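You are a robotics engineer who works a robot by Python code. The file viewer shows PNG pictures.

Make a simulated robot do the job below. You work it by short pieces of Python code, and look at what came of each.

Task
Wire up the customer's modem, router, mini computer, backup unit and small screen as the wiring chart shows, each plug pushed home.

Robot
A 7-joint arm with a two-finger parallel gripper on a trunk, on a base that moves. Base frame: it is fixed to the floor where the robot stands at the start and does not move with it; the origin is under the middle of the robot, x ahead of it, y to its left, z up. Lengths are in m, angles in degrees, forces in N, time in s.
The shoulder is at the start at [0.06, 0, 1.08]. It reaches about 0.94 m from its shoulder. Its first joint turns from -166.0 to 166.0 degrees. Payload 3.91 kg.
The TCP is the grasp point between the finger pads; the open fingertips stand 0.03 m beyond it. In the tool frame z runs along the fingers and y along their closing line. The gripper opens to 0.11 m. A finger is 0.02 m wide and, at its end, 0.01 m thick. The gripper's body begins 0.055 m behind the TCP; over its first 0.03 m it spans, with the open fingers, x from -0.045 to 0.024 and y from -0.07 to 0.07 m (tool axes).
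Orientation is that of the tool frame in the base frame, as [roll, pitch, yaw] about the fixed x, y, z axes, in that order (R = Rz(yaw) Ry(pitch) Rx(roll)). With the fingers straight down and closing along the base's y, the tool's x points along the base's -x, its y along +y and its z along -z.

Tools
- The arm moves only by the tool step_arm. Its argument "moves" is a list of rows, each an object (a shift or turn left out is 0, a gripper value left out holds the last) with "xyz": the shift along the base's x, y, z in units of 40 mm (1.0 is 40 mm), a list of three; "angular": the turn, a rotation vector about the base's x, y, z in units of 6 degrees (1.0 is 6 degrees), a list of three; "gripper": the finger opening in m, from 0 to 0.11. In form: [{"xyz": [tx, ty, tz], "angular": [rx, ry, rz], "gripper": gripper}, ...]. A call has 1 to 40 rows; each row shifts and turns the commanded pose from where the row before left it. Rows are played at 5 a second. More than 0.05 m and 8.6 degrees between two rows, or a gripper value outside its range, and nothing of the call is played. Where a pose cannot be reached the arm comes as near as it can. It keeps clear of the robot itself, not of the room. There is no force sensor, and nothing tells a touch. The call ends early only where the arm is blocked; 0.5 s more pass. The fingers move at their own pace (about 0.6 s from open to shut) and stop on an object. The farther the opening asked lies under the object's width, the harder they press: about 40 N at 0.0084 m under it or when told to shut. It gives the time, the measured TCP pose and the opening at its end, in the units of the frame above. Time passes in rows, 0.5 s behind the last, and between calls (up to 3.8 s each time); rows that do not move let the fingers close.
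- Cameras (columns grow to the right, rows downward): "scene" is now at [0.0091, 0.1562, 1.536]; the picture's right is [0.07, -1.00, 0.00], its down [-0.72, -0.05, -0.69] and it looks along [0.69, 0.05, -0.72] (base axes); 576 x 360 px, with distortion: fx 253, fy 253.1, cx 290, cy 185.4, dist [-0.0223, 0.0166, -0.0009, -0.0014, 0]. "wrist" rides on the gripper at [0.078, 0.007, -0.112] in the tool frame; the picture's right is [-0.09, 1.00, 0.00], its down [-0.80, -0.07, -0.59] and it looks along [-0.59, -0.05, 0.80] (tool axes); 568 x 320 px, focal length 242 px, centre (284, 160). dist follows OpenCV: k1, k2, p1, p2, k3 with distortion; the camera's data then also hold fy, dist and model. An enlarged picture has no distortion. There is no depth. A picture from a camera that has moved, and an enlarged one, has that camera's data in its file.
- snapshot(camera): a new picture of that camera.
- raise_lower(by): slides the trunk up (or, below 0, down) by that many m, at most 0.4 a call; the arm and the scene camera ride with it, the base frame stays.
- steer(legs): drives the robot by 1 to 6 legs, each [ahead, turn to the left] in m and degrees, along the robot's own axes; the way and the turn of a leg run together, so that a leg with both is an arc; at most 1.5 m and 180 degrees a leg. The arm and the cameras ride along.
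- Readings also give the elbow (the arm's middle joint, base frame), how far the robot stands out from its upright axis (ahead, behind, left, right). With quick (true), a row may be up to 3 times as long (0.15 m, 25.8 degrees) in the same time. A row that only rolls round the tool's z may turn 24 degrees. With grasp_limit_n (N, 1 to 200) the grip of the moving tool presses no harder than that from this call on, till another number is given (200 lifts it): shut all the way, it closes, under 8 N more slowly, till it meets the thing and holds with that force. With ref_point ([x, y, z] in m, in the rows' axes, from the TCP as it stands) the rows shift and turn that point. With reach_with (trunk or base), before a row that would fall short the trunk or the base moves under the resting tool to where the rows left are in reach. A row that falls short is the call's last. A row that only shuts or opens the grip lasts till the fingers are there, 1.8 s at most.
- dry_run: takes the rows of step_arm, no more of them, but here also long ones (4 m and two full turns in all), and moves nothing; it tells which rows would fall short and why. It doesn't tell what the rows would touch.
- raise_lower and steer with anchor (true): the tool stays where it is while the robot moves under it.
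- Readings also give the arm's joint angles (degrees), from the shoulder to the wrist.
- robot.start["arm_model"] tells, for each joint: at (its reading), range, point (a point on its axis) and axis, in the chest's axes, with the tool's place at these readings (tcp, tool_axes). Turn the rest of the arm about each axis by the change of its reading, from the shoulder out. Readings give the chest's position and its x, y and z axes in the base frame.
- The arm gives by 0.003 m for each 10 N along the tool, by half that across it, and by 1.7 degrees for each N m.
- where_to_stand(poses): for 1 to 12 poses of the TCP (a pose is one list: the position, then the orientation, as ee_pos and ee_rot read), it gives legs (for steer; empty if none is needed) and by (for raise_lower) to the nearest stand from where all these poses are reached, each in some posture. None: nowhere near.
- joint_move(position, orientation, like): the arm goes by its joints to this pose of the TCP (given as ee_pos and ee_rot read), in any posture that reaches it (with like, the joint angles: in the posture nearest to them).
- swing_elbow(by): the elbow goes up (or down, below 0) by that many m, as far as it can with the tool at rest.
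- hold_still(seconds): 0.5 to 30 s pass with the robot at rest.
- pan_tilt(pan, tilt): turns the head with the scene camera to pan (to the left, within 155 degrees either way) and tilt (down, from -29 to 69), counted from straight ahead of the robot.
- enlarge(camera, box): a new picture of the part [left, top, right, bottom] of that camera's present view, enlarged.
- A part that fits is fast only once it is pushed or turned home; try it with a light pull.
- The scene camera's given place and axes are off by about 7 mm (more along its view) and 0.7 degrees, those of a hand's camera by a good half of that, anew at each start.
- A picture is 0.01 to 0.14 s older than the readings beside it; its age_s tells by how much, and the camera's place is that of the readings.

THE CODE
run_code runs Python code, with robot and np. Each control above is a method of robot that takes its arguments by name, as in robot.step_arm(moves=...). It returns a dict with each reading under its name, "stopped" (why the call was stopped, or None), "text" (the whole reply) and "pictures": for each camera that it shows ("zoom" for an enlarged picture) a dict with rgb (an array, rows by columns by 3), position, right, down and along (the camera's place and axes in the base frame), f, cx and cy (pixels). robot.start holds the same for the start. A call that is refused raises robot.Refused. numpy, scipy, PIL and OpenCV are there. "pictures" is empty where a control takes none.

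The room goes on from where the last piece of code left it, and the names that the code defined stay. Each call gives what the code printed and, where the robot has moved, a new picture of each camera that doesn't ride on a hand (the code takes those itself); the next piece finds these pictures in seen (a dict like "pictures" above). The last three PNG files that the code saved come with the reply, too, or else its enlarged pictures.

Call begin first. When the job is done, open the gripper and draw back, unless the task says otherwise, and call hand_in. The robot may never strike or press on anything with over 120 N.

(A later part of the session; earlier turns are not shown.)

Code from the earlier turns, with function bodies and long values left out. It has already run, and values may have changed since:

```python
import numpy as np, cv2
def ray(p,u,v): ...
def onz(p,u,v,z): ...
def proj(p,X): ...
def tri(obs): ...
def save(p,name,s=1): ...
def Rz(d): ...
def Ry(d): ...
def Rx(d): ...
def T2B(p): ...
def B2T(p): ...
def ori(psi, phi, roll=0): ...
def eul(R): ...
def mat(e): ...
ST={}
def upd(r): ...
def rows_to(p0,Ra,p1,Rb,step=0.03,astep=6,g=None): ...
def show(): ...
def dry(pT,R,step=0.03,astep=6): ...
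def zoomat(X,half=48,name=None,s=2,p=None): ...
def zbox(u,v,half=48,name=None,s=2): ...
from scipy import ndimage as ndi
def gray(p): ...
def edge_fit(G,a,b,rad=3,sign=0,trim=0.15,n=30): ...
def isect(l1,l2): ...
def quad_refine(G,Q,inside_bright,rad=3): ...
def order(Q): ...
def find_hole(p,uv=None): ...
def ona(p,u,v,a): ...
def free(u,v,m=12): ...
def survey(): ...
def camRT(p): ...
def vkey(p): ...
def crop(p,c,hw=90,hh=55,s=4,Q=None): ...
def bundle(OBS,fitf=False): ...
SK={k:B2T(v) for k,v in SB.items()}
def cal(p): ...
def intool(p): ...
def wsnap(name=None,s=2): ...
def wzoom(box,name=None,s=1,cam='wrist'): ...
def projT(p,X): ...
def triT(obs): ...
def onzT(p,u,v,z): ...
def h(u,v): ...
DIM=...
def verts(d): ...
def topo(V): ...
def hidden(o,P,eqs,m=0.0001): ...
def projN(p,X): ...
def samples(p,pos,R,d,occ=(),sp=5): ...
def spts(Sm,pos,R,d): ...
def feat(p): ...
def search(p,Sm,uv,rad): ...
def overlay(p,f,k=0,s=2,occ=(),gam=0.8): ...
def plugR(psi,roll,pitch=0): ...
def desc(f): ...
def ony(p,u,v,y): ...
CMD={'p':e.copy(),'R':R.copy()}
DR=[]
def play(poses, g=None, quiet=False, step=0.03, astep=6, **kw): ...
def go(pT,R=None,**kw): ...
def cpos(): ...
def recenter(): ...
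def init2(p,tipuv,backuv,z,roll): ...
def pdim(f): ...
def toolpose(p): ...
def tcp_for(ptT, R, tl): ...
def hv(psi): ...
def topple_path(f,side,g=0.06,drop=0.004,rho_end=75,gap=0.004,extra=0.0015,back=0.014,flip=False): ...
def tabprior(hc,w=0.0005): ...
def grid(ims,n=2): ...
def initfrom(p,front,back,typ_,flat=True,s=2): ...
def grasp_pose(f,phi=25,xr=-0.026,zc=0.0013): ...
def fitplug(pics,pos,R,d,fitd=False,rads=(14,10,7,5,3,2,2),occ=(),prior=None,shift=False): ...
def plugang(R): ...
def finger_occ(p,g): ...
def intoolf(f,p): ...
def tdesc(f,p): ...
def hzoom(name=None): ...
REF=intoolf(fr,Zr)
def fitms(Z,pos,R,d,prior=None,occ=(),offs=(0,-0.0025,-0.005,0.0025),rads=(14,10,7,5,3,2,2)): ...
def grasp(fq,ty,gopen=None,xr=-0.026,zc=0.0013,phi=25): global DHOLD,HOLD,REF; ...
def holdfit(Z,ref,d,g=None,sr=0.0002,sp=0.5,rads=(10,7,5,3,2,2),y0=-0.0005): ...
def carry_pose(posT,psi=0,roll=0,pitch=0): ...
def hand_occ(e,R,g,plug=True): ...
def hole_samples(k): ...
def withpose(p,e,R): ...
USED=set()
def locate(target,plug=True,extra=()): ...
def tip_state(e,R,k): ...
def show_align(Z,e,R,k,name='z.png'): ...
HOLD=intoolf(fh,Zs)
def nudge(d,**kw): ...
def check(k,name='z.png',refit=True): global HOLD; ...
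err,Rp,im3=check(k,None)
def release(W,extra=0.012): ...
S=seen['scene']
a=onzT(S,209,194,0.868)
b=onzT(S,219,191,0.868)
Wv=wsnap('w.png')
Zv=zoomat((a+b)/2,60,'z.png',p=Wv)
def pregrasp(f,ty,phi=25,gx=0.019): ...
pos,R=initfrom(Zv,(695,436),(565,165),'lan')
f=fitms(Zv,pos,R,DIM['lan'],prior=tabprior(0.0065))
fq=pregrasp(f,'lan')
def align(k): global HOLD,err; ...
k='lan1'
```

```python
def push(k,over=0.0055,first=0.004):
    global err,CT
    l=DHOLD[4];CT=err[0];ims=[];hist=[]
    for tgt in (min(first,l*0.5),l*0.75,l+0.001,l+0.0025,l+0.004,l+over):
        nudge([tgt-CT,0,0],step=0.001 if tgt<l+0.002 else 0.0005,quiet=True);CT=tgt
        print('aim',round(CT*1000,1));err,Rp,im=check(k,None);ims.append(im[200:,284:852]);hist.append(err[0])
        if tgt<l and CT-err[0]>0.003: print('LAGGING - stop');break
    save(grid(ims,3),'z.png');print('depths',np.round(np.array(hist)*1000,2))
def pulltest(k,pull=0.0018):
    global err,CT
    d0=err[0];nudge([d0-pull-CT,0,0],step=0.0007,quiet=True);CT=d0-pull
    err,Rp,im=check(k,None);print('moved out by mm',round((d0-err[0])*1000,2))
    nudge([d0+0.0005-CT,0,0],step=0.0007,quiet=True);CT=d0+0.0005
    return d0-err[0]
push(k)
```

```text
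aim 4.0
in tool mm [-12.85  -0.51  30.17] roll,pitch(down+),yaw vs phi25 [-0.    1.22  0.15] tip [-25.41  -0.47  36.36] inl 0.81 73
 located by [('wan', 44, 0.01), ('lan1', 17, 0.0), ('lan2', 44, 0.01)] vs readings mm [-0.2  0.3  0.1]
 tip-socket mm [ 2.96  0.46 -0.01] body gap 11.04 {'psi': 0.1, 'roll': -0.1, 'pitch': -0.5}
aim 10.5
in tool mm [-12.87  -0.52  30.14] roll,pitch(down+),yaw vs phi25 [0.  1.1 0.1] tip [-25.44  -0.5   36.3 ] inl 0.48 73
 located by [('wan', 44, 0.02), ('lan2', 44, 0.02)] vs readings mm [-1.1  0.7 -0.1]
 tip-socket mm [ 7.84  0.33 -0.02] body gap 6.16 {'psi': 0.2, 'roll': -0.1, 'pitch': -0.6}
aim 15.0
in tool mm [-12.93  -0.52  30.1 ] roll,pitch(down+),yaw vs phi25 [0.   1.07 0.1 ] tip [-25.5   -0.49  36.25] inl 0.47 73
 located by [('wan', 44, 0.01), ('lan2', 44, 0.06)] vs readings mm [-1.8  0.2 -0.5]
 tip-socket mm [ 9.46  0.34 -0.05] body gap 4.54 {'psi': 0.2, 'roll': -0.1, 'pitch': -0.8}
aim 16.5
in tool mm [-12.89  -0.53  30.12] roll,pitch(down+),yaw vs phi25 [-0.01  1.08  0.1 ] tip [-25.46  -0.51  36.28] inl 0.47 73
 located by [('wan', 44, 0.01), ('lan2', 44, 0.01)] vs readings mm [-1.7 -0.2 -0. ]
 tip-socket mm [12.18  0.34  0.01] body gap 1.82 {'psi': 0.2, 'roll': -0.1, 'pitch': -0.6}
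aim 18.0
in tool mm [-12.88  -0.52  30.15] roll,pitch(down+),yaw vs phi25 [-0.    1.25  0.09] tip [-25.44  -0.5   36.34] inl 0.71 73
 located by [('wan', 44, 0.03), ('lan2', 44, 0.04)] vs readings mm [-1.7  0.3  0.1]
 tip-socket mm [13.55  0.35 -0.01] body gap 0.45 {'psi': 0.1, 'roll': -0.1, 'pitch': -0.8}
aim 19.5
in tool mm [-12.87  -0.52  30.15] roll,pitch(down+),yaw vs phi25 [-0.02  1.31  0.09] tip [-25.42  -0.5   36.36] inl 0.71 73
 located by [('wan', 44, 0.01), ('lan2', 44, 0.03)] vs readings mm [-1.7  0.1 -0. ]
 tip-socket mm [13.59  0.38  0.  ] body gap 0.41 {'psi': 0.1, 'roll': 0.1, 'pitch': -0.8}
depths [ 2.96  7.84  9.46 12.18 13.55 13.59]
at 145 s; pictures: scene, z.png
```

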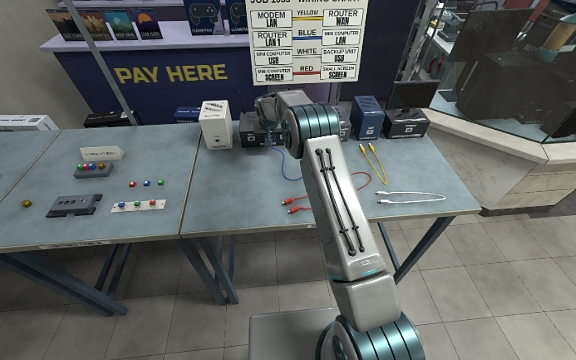

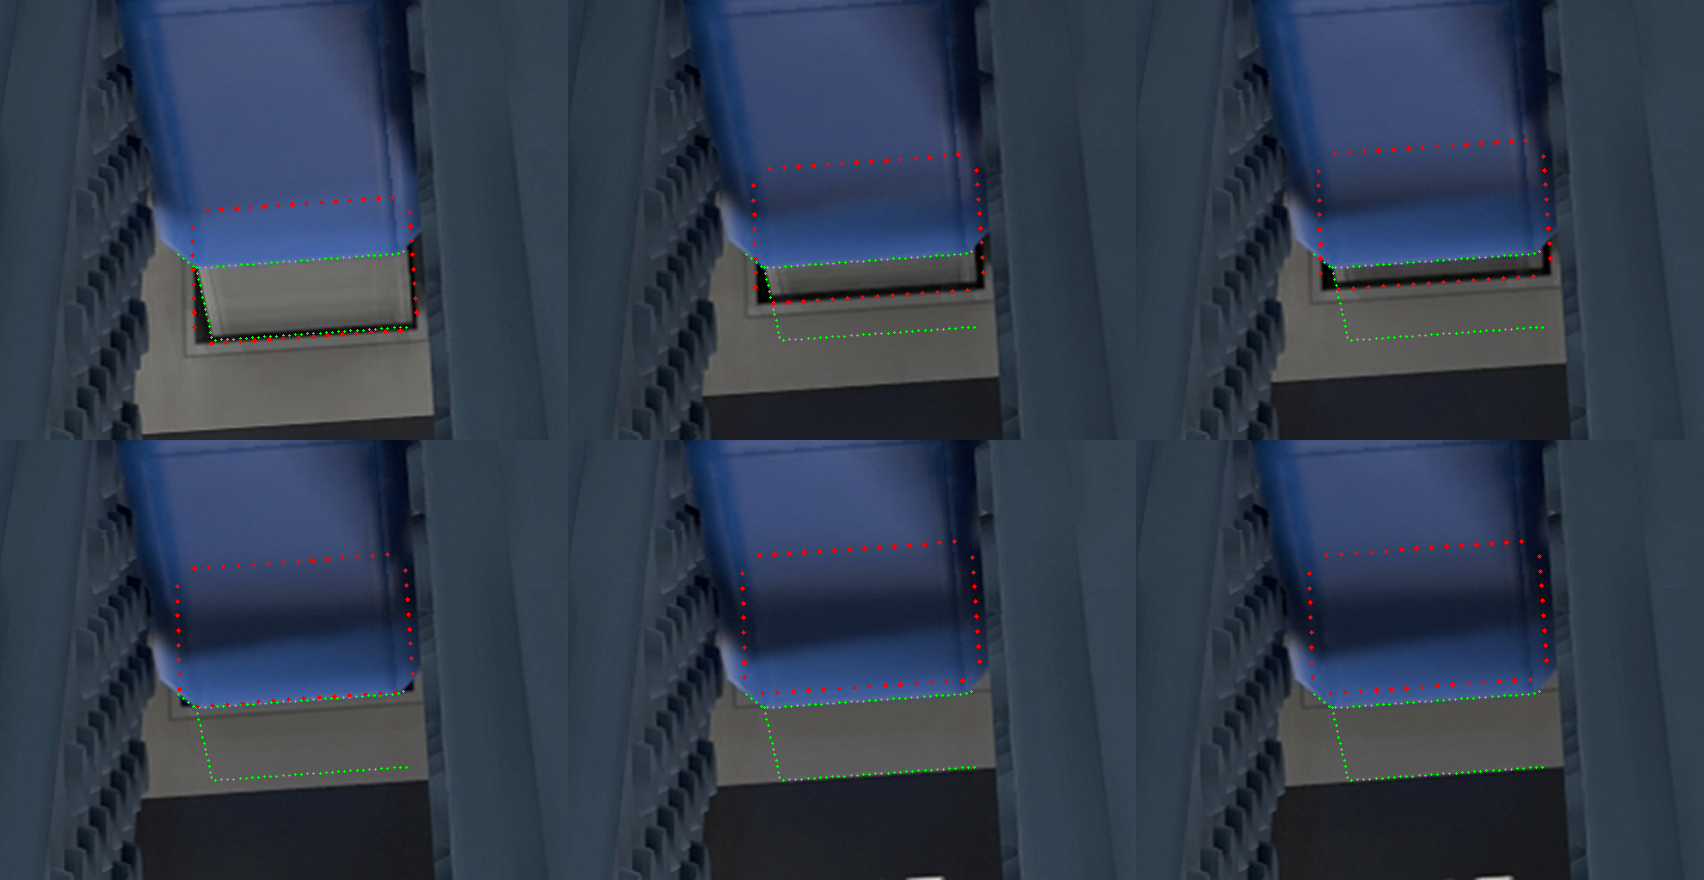

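```python
m=pulltest(k)
if m<0.0004:
    release(0.015);USED.add(k)
    go(cpos()+[-0.03,0,0.03],g=0.09,quiet=True)
    Zv=zoomat(SK[k]-[0.012,0,0],70,'z0.png')
    go([0.72,-0.2,1.02],ori(0,22),quiet=True)
    go([0.745,-0.245,0.95],ori(0,15))
    Wv=wsnap('w.png');Zv=zoomat([0.78,-0.25,0.87],70,'z.png',p=Wv)
```

```text
in tool mm [-12.96  -0.52  30.09] roll,pitch(down+),yaw vs phi25 [-0.03  0.79  0.09] tip [-25.56  -0.49  36.18] inl 0.71 73
 located by [('wan', 44, 0.02), ('lan2', 44, 0.02)] vs readings mm [ 0.6  0.1 -0. ]
 tip-socket mm [13.48  0.4   0.09] body gap 0.52 {'psi': 0.0, 'roll': 0.2, 'pitch': -0.0}
moved out by mm 0.11
at [0.7707 0.1435 0.9776] off mm [-0.9  0.7 -0.5] deg [ 0.2 -0.1  0. ] g 0.0272 q [-12.0, 48.9, 2.5, 70.5, -13.0, 35.2, 21.8] t 152.5
at [ 0.7419 -0.244   0.9511] off mm [-3.1  1.   1.1] deg [ 0.4 -0.3  0.1] g 0.0902 q [26.4, 57.4, 12.1, 56.8, -5.3, 52.3, -19.0] t 157.5
at 158 s; pictures: scene, z0.png, w.png, z.png
```

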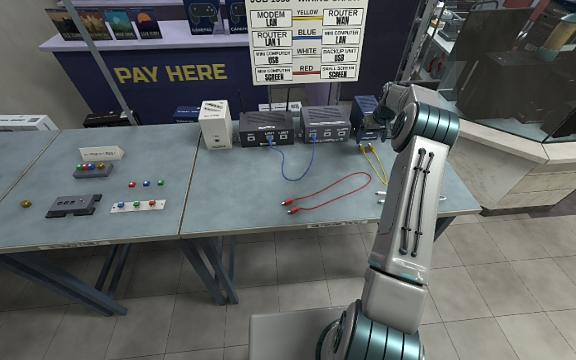

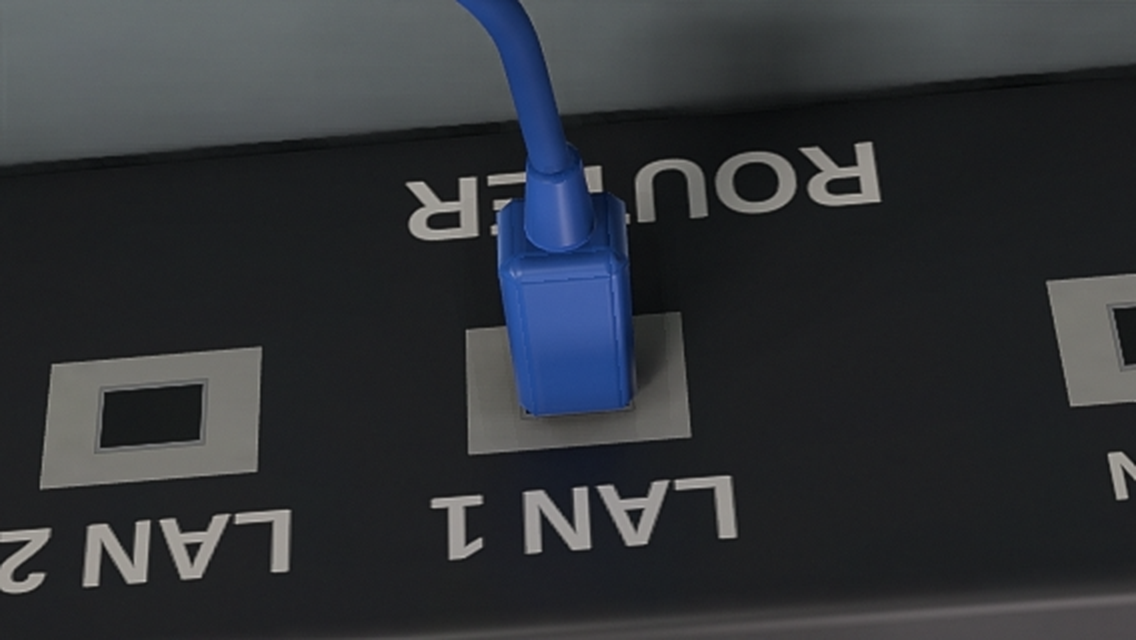

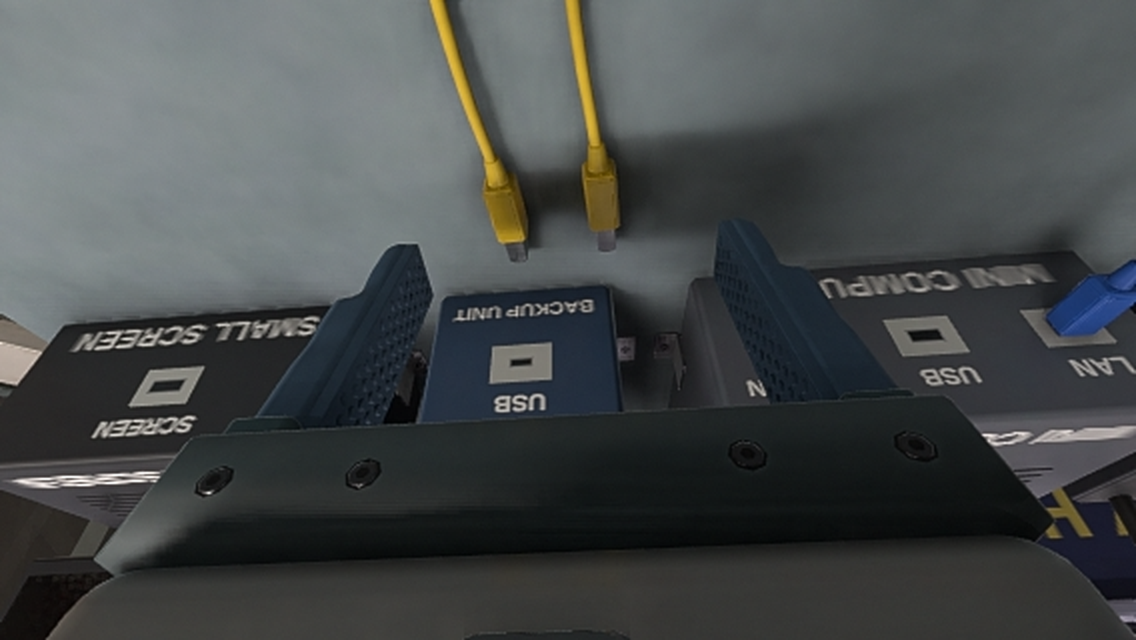

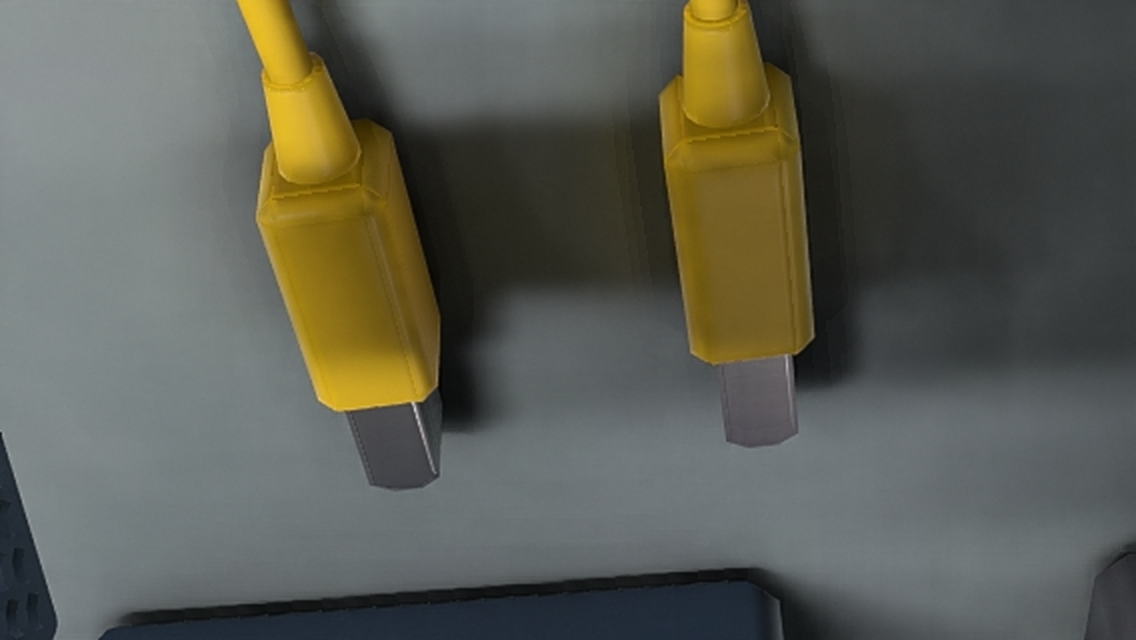

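```python
pos,R=initfrom(Zv,(755,357),(725,150),'lan',False)
fy1=fitms(Zv,pos,R,DIM['lan'],prior=tabprior(0.0075,0.0003));desc(fy1)
pos,R=initfrom(Zv,(380,405),(315,205),'lan',False)
fy2=fitms(Zv,pos,R,DIM['lan'],prior=tabprior(0.0075,0.0003));desc(fy2)
def topple(f,side,g=0.06,rho_end=68,back=0.014,drop=0.004,flip=False):
    d=f['d'];P=topple_path(f,side,g=g,rho_end=rho_end,back=back,drop=drop,flip=flip)
    play([(P[0][0]+[0,0,0.025],P[0][1])],g=g,quiet=True);play(P[:1],step=0.01)
    fw,lf=hv(plugang(f['R'])['psi']);cen=B2T(f['pos'])-fw*0.012+lf*side*0.005
    Z=zoomat(cen,70);oc=finger_occ(Z,ST['g']);f=fitms(Z,f['pos'],f['R'],d,prior=tabprior(d[1]/2,0.0003),occ=oc);desc(f)
    ims=[overlay(Z,f,s=1,occ=oc)]
    P=topple_path(f,side,g=g,rho_end=rho_end,back=back,drop=drop,flip=flip)
    play(P[:2],step=0.008);ims.append(zoomat(cen,70)['rgb'])
    play(P[2:7],step=0.008);ims.append(zoomat(cen,70)['rgb'])
    play(P[7:],step=0.008);ims.append(zoomat(cen,70)['rgb'])
    save(grid(ims),'z0.png')
    nudge([0,0,0.012],step=0.004,quiet=True)
    return cen
DR[:]=DR[-2:]+[np.array([-1,0.3,0.8,0.1,0.1,0.1])]*6;recenter()
cen=topple(fy1,+1,back=0.016)
go(cpos()+[-0.02,-0.03,0.035],ori(0,12),g=0.11)
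Wv=wsnap('w.png');Zv=zoomat(cen+[0,-0.015,0],80,'z.png',p=Wv)
```

```text
pos [ 0.7824 -0.2306  0.8697] {'psi': 4.2, 'roll': 91.1, 'pitch': -0.2} inl 0.72 102
pos [ 0.7852 -0.2707  0.8699] {'psi': 2.3, 'roll': 89.8, 'pitch': -0.0} inl 0.72 102
recentred [-1.6008  0.4693  1.0125  0.1696  0.0126  0.1294]
at [ 0.7634 -0.2153  0.9189] off mm [-2.5 -3.6  0.9] deg [ 0.1 -1.5 -0.3] g 0.0603 q [18.4, 76.9, 10.3, 20.3, -9.4, 81.7, -19.4] t 159.8
pos [ 0.7824 -0.2294  0.8698] {'psi': 3.9, 'roll': 92.2, 'pitch': -0.3} inl 0.7 128
at [ 0.7636 -0.2143  0.8987] off mm [-2.4 -3.9  0.7] deg [ 0.2 -1.6 -0.6] g 0.0603 q [18.5, 77.0, 10.1, 23.4, -9.4, 78.5, -18.5] t 161.2
at [ 0.7624 -0.2001  0.9057] off mm [-2.8 -2.4  2.7] deg [ 0.2 -1.6 -0.6] g 0.0603 q [18.0, 74.0, 10.0, 28.7, -9.3, 76.3, -17.2] t 162.5
at [ 0.7622 -0.1889  0.9041] off mm [-2.2 -2.1  0.9] deg [ 0.2 -1.6 -0.6] g 0.0603 q [17.5, 72.6, 10.0, 31.9, -9.3, 74.6, -16.1] t 163.7
at [ 0.7405 -0.2207  0.9511] off mm [-3.9 -3.9  0.9] deg [-0.  -1.4 -0.5] g 0.1097 q [24.1, 56.3, 11.6, 58.6, -6.7, 52.9, -15.3] t 166.3
at 166 s; pictures: scene, z0.png, w.png, z.png
```

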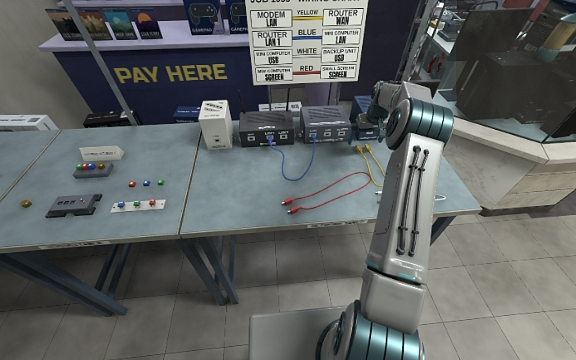

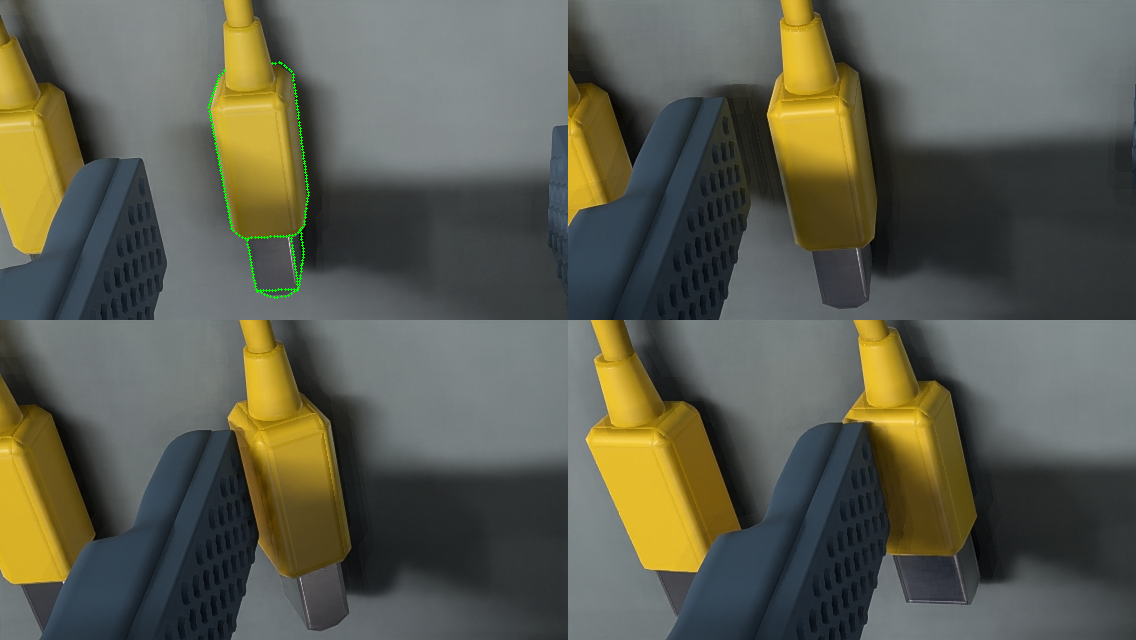

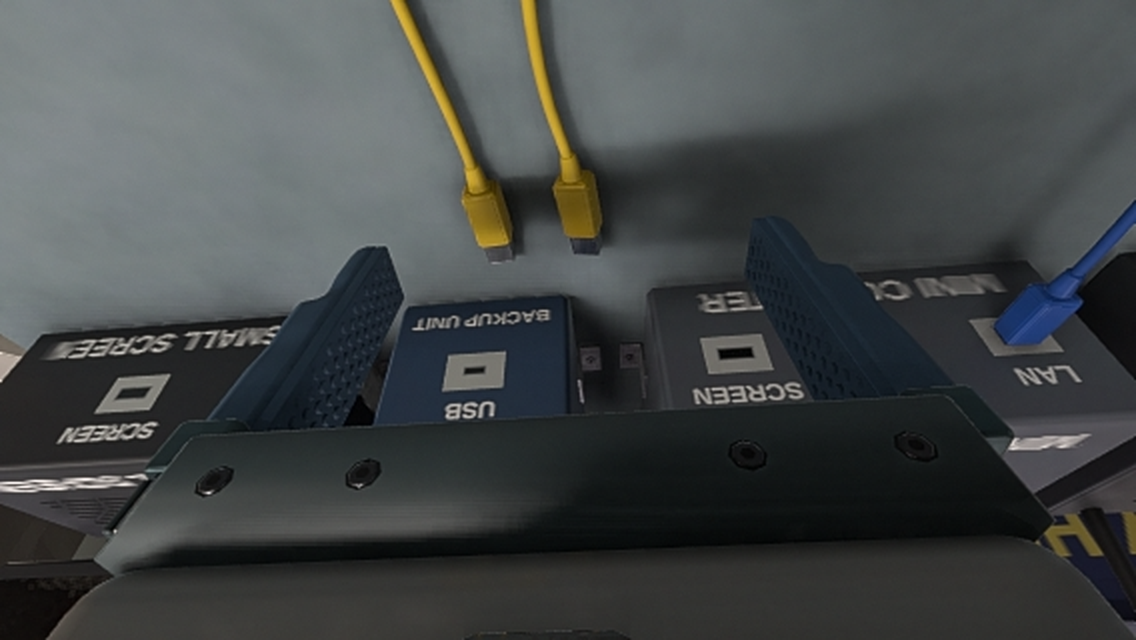

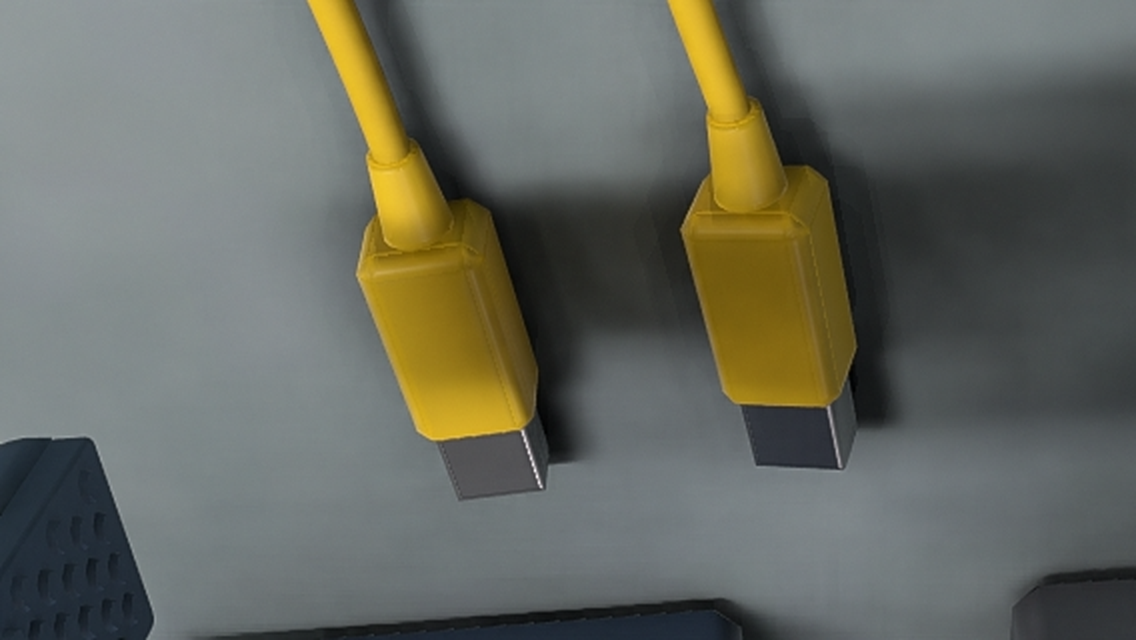

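```python
DR[:]=DR[-3:];recenter()
go(cpos()+[-0.005,0,-0.005],ori(3,22))
Wv=wsnap();Zv2=zoomat(cen+[0,-0.015,0],70,p=Wv)
pos,R=initfrom(Zv,(785,403),(748,222),'lan')
fy1=fitplug([Zv2],pos,plugR(4,10),DIM['lan'],prior=tabprior(0.007,0.001),rads=(25,20,14,10,7,5,3,2,2));desc(fy1)
pos,R=initfrom(Zv,(478,433),(420,262),'lan')
fy2=fitplug([Zv2],pos,R,DIM['lan'],prior=tabprior(0.0065,0.001),rads=(25,20,14,10,7,5,3,2,2));desc(fy2)
save(np.vstack([overlay(Zv2,fy1),overlay(Zv2,fy2)]),'z.png')
```

```text
recentred [-2.8585 -2.9974  0.7467  0.132  -1.527  -0.5257]
at [ 0.7358 -0.2201  0.9462] off mm [-0.8 -0.3  0.2] deg [ 0.  -0.1  0. ] g 0.1097 q [28.4, 52.3, 15.4, 69.9, -5.3, 38.5, -20.8] t 167.1
pos [ 0.7834 -0.2168  0.8686] {'psi': 5.0, 'roll': 17.2, 'pitch': -0.1} inl 0.92 98
pos [ 0.7845 -0.2569  0.868 ] {'psi': 2.6, 'roll': -0.1, 'pitch': -0.4} inl 0.7 100
at 167 s; pictures: scene, z.png
```

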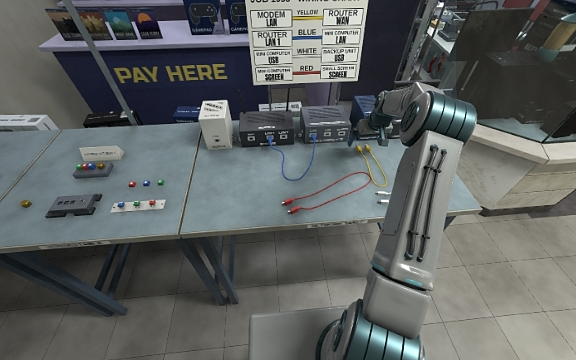

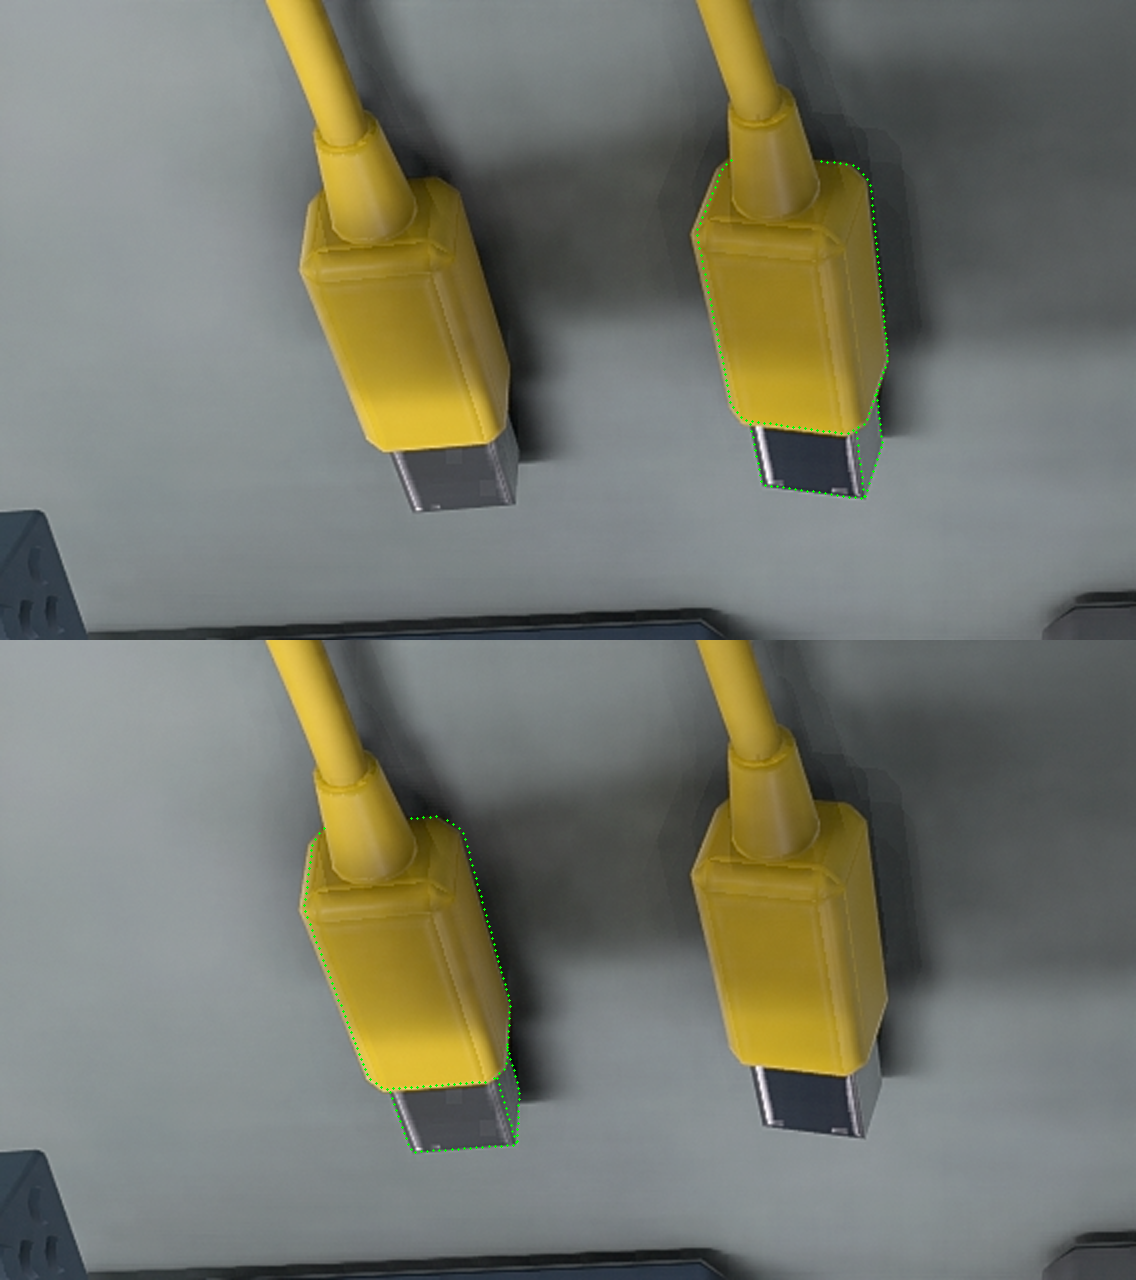

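```python
def search(p,Sm,uv,rad):
    F=feat(p);s=np.arange(-rad,rad+0.01,0.5);N=Sm[:,4:6].copy();body=Sm[:,0]==0
    if body.sum():
        cb=Sm[0,6:8];N[body]*=np.sign(((uv[body]-cb)*N[body]).sum(1))[:,None]
    P=uv[:,None]+s[None,:,None]*N[:,None]
    ok=(P[...,0].min(1)>1)&(P[...,1].min(1)>1)&(P[...,0].max(1)<F.shape[1]-2)&(P[...,1].max(1)<F.shape[0]-2)
    v=np.stack([ndi.map_coordinates(F[...,c],[P[...,1],P[...,0]],order=1,mode='nearest') for c in range(4)],-1)
    g=np.gradient(v,axis=1);g[body,:,0]*=0.8;g[body,:,1:]*=0.6;g=np.linalg.norm(g,axis=2)
    gw=np.minimum(g,0.08+0.2*g)*np.exp(-0.5*(s/rad*1.2)**2);i=np.clip(gw.argmax(1),1,len(s)-2);k=np.arange(len(i))
    if OUTER[0]:
        for j in np.where(body)[0]:
            for m in range(min(len(s)-2,i[j]+10),i[j]+1,-1):
                if g[j,m]>=g[j,m-1] and g[j,m]>=g[j,m+1] and g[j,m]>max(0.3*g[j,i[j]],0.02): i[j]=m;break
    a,b,c=g[k,i-1],g[k,i],g[k,i+1];off=np.clip(0.5*(a-c)/np.minimum(a-2*b+c,-1e-9),-1,1)
    return uv+((s[i]+0.5*off)[:,None])*N,ok*np.clip(b/0.03,0,1)*(b>0.008)
OUTER=[True]
_samples=samples
def samples(p,pos,R,d,occ=(),sp=5):
    Sm=_samples(p,pos,R,d,occ,sp);c=projN(p,(pos-R[:,0]*d[0]/2)[None])[0]
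    return np.c_[Sm,np.tile(c,(len(Sm),1))]
fy2=fitms(Zv2,fy2['pos'],fy2['R'],DIM['lan'],prior=tabprior(0.0065,0.0003));desc(fy2)
fq=pregrasp(fy2,'lan',gx=0.017)
```

```text
pos [ 0.7839 -0.2567  0.8689] {'psi': 2.8, 'roll': -3.0, 'pitch': -0.6} inl 0.66 100
at [ 0.7576 -0.2584  0.9096] off mm [ 0.5 -0.9  1.1] deg [-0.2 -0.   0.3] g 0.0315 q [31.0, 60.0, 16.8, 62.1, -4.8, 36.6, -25.4] t 168.8
pos [ 0.7828 -0.2563  0.8692] {'psi': 3.4, 'roll': 0.1, 'pitch': -1.3} inl 0.83 133
at 169 s; pictures: scene, z0.png
```

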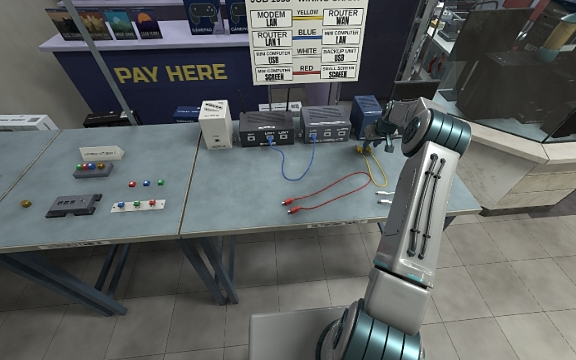

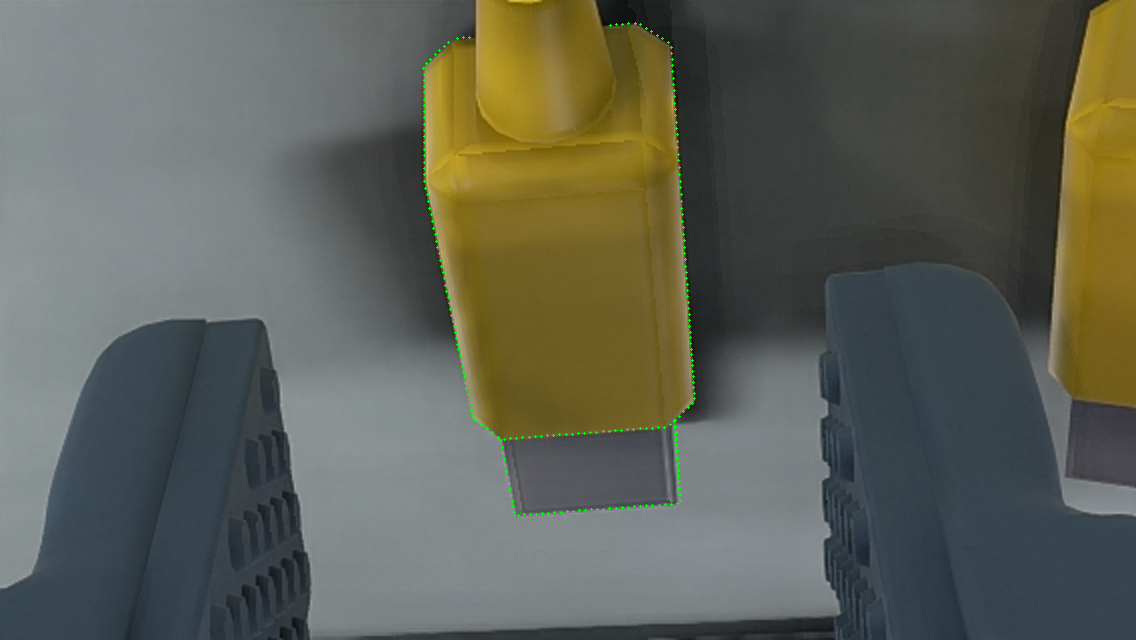

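```python
_holdfit=holdfit
def holdfit(*a,**k):
    OUTER[0]=False
    try: return _holdfit(*a,**k)
    finally: OUTER[0]=True
grasp(fq,'lan',zc=0.001)
print(robot.dry_run(moves=rows_to(CMD['p'],CMD['R'],T2B([0.72,-0.28,1.36]),CMD['R'],0.04))['text'])
play([carry_pose([0.765,-0.27,0.96]),carry_pose([0.76,-0.27,1.12])],step=0.012)
S2=robot.snapshot(camera='scene')['pictures']['scene'];save(S2,'s.png',2)
```

```text
at [ 0.7566 -0.2565  0.8913] off mm [0.6 0.9 1.1] deg [-0.1 -0.2 -0. ] g 0.0315 q [31.3, 61.3, 17.1, 62.7, -4.9, 34.8, -26.2] t 170.0
pos [ 0.7815 -0.2558  0.8692] {'psi': 3.3, 'roll': -0.0, 'pitch': -1.4} inl 0.73 158
in tool mm [-14.02  -0.46  30.43] roll,pitch(down+),yaw vs phi25 [ 0.06  1.55 -0.15] tip [-26.54  -0.5   36.69] inl 0.73 158
at [ 0.7565 -0.2563  0.8913] off mm [0.5 1.1 1.1] deg [-0.   0.1  0. ] g 0.0136 q [31.2, 61.4, 17.0, 62.3, -4.9, 35.3, -26.2] t 171.7
at [ 0.7558 -0.2582  0.911 ] off mm [-0.3 -0.8  0.8] deg [-0.   0.1  0. ] g 0.0138 q [31.2, 59.7, 17.0, 62.4, -4.7, 37.0, -25.9] t 173.0
in tool mm [-14.51  -0.54  30.14] roll,pitch(down+),yaw vs phi25 [ 0.03  1.63 -0.04] tip [-27.03  -0.55  36.41] inl 0.68 60
would fall short: row 9, 10, 11, 12 (row 9: the arm is stretched; short by 0.005 m and 0.0 degrees; no clear posture reaches the last pose from here; it does with the base 0.2 m ahead and 0.0 to the left; with reach_with the robot looks for a place from which the rows are in reach)
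at [ 0.735  -0.2699  1.1402] off mm [ 1.4 -0.5 -0.2] deg [-0.2  0.4  0.2] g 0.0138 q [32.9, 44.9, 19.2, 52.8, -4.5, 59.2, -21.2] t 177.5
at 178 s; pictures: scene, z.png, s.png
```

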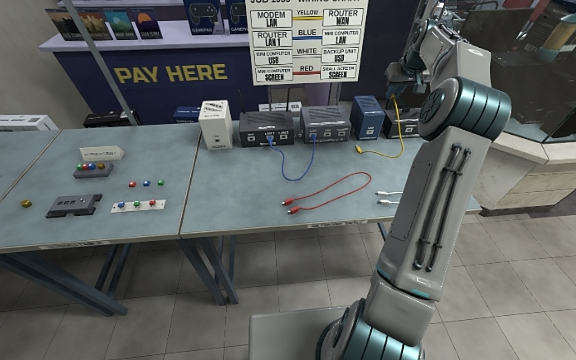

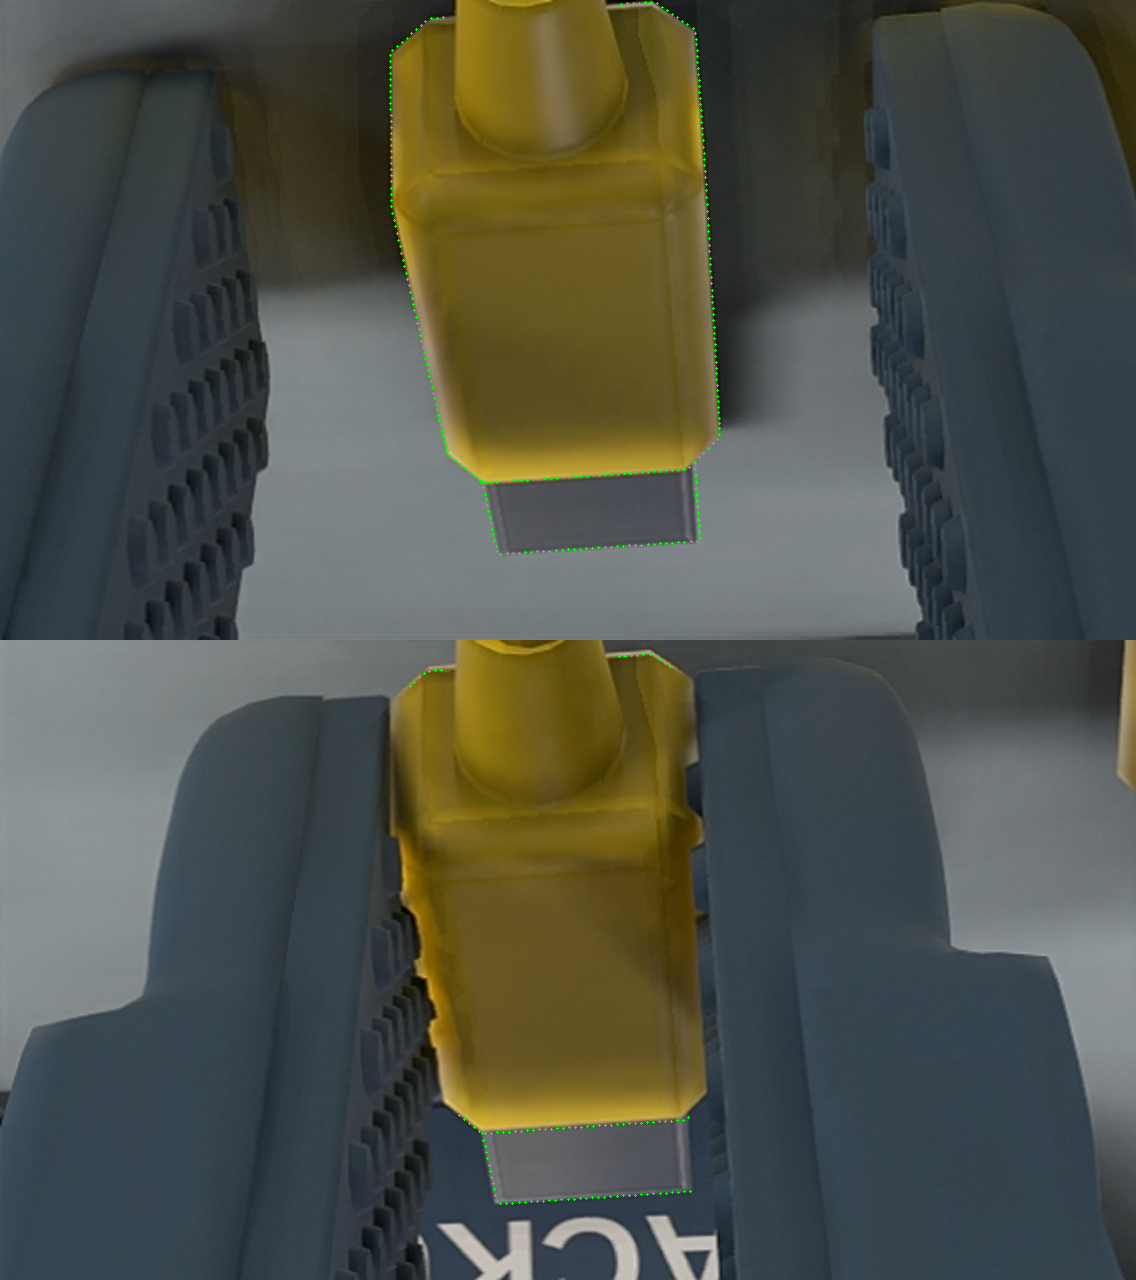

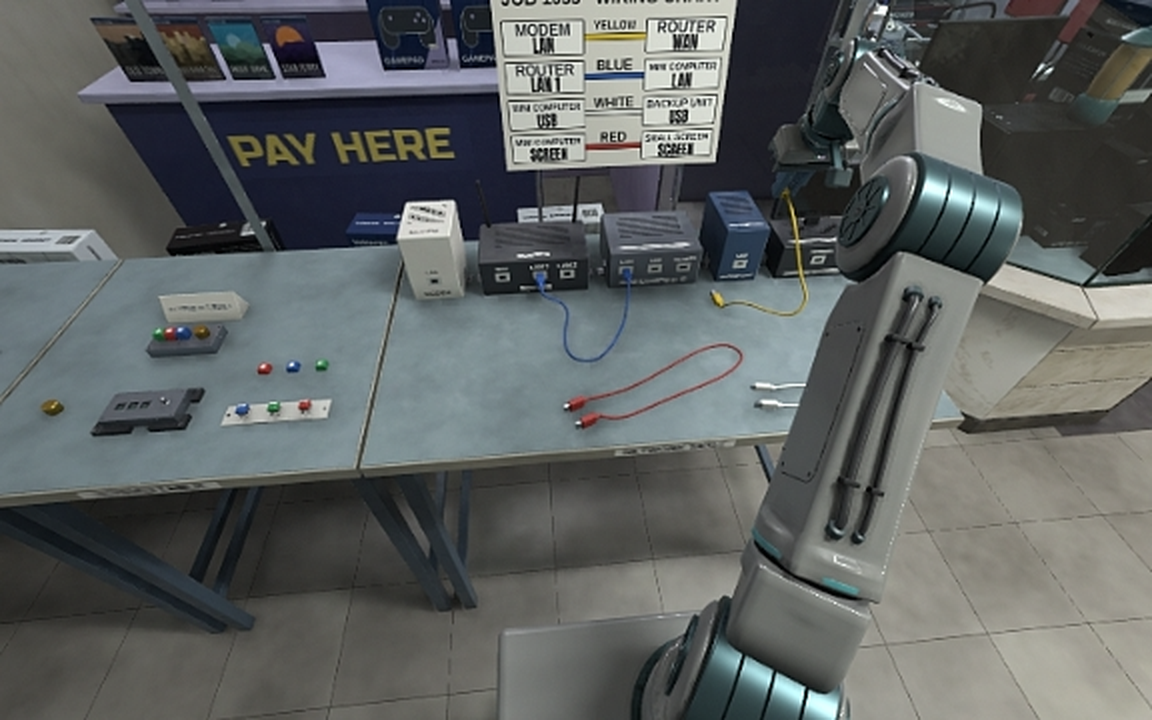

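```python
def dryp(poses,step=0.04,astep=8):
    rows=[];p0,Ra=CMD['p'],CMD['R']
    for ps in poses:
        rows+=rows_to(p0,Ra,T2B(ps[0]),ps[1],step,astep);p0,Ra=T2B(ps[0]),ps[1]
    t=robot.dry_run(moves=rows[:40])['text'];print(len(rows),t);return 'every row' in t
path=[carry_pose([0.76,-0.23,1.25],0,0,20),carry_pose([0.75,-0.20,1.38],0,0,35)]
path2=[carry_pose([0.72,0.0,1.39],0,0,35),carry_pose([0.68,0.33,1.39],0,0,35)]
if dryp(path+path2):
    play(path,step=0.008,astep=3)
    robot.hold_still(seconds=1.0)
    S2=robot.snapshot(camera='scene')['pictures']['scene'];save(S2,'s.png',2)
```

```text
23 every row is in reach
at [ 0.7161 -0.1991  1.3803] off mm [-0.5  0.4 -1.3] deg [-0.   0.3  0.1] g 0.0138 q [41.8, 22.7, 30.5, 66.0, 11.1, 35.7, -25.7] t 184.4
at 186 s; pictures: scene, s.png
```

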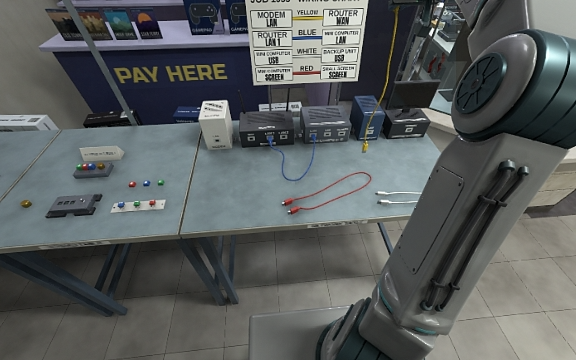

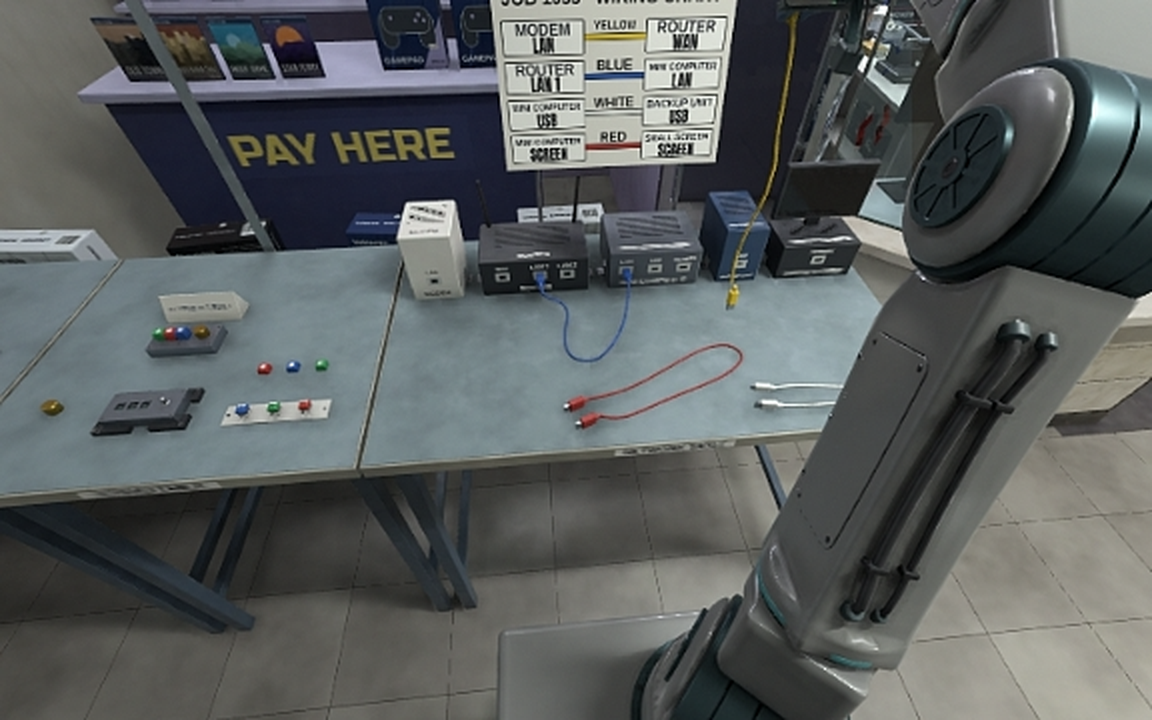

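```python
print(ona(S2,730/2,309/2,0.68),ona(S2,730/2,309/2,0.70))
path=[carry_pose([0.73,-0.1,1.385],0,0,35),carry_pose([0.72,0.15,1.385],0,0,35),carry_pose([0.72,0.36,1.37],0,0,35)]
if dryp(path):
    play(path,step=0.012,astep=3)
    robot.hold_still(seconds=1.5)
    S2=robot.snapshot(camera='scene')['pictures']['scene'];save(S2,'s.png',2)
```

```text
[ 0.68   -0.1978  0.9224] [ 0.7    -0.208   0.9042]
16 every row is in reach
at [0.6861 0.3614 1.3732] off mm [-0.5  0.9  1.6] deg [-0.   0.3  0. ] g 0.0138 q [-31.6, 32.8, 16.3, 49.1, -55.3, 56.3, 54.6] t 199.9
at 202 s; pictures: scene, s.png
```

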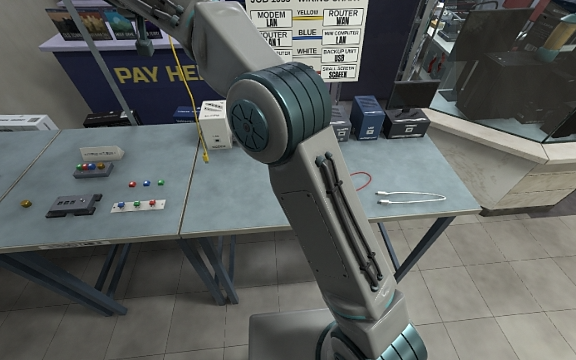

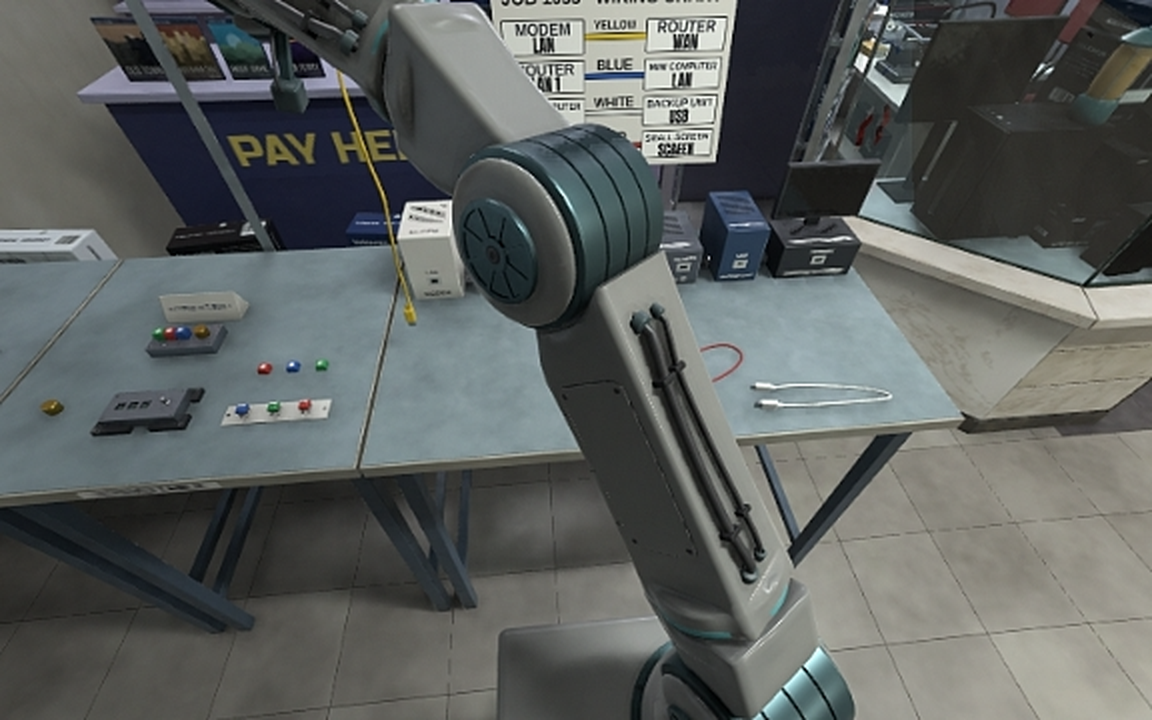

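```python
Sz=wzoom([206-48,158-30,206+48,158+30],None,cam='scene')
save(crop(Sz,(288,175),70,80,5),'z.png')
print(ona(S2,413/2,326/2,0.66),ona(S2,413/2,326/2,0.68))
```

```text
[0.66   0.3636 0.9483] [0.68   0.3704 0.9304]
at 205 s; pictures: z.png
```

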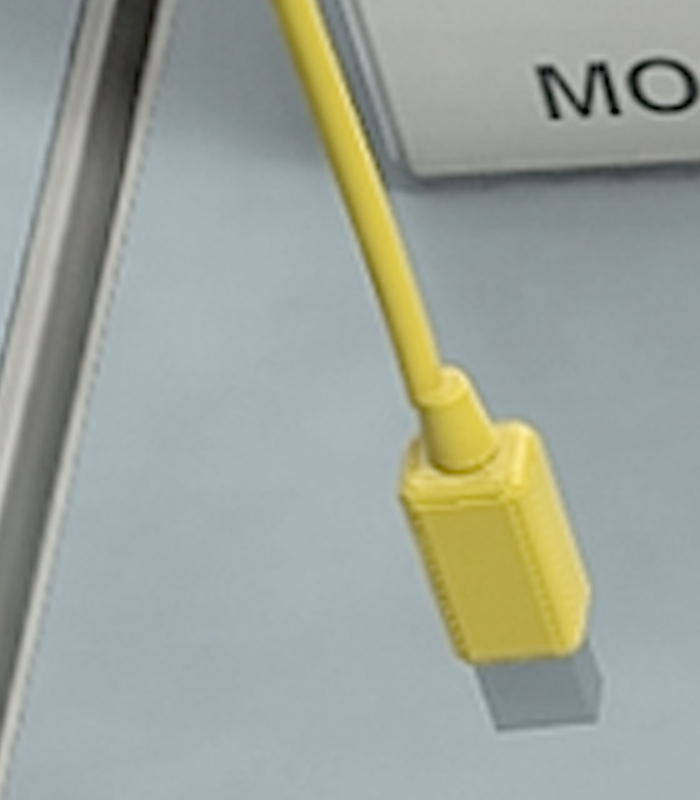

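```python
path=[carry_pose([0.755,0.35,1.345],0,0,35),carry_pose([0.745,0.35,1.32],0,0,35),carry_pose([0.71,0.35,1.29],0,0,32),carry_pose([0.66,0.34,1.22],0,0,25)]
path2=[carry_pose([0.62,0.285,1.12],0,0,12),carry_pose([0.645,0.225,1.03],0,0,0),carry_pose([0.71,0.215,0.95]),carry_pose([0.77,0.218,0.912])]
if dryp(path+path2):
    play(path[:1],step=0.006,astep=3)
    play(path[1:],step=0.008,astep=3)
    S2=robot.snapshot(camera='scene')['pictures']['scene'];save(S2,'s.png',2)
    play(path2,step=0.01,astep=3)
    wsnap('w.png')
```

```text
19 every row is in reach
at [0.7222 0.3503 1.3482] off mm [ 0.6 -0.2  1.6] deg [-0.   0.3  0.1] g 0.0138 q [-29.4, 36.7, 15.8, 46.5, -54.6, 53.3, 53.2] t 210.8
at [0.6283 0.341  1.2299] off mm [1.  0.4 2.6] deg [0.2 0.  0.2] g 0.0138 q [-29.5, 23.6, 15.1, 82.7, -56.8, 44.9, 72.1] t 215.3
at [0.7439 0.2191 0.9348] off mm [0.4 0.6 2.4] deg [ 0.3 -0.1  0.1] g 0.0138 q [-10.5, 53.0, 17.9, 73.0, -40.0, 35.3, 46.9] t 224.7
at 225 s; pictures: scene, s.png, w.png
```

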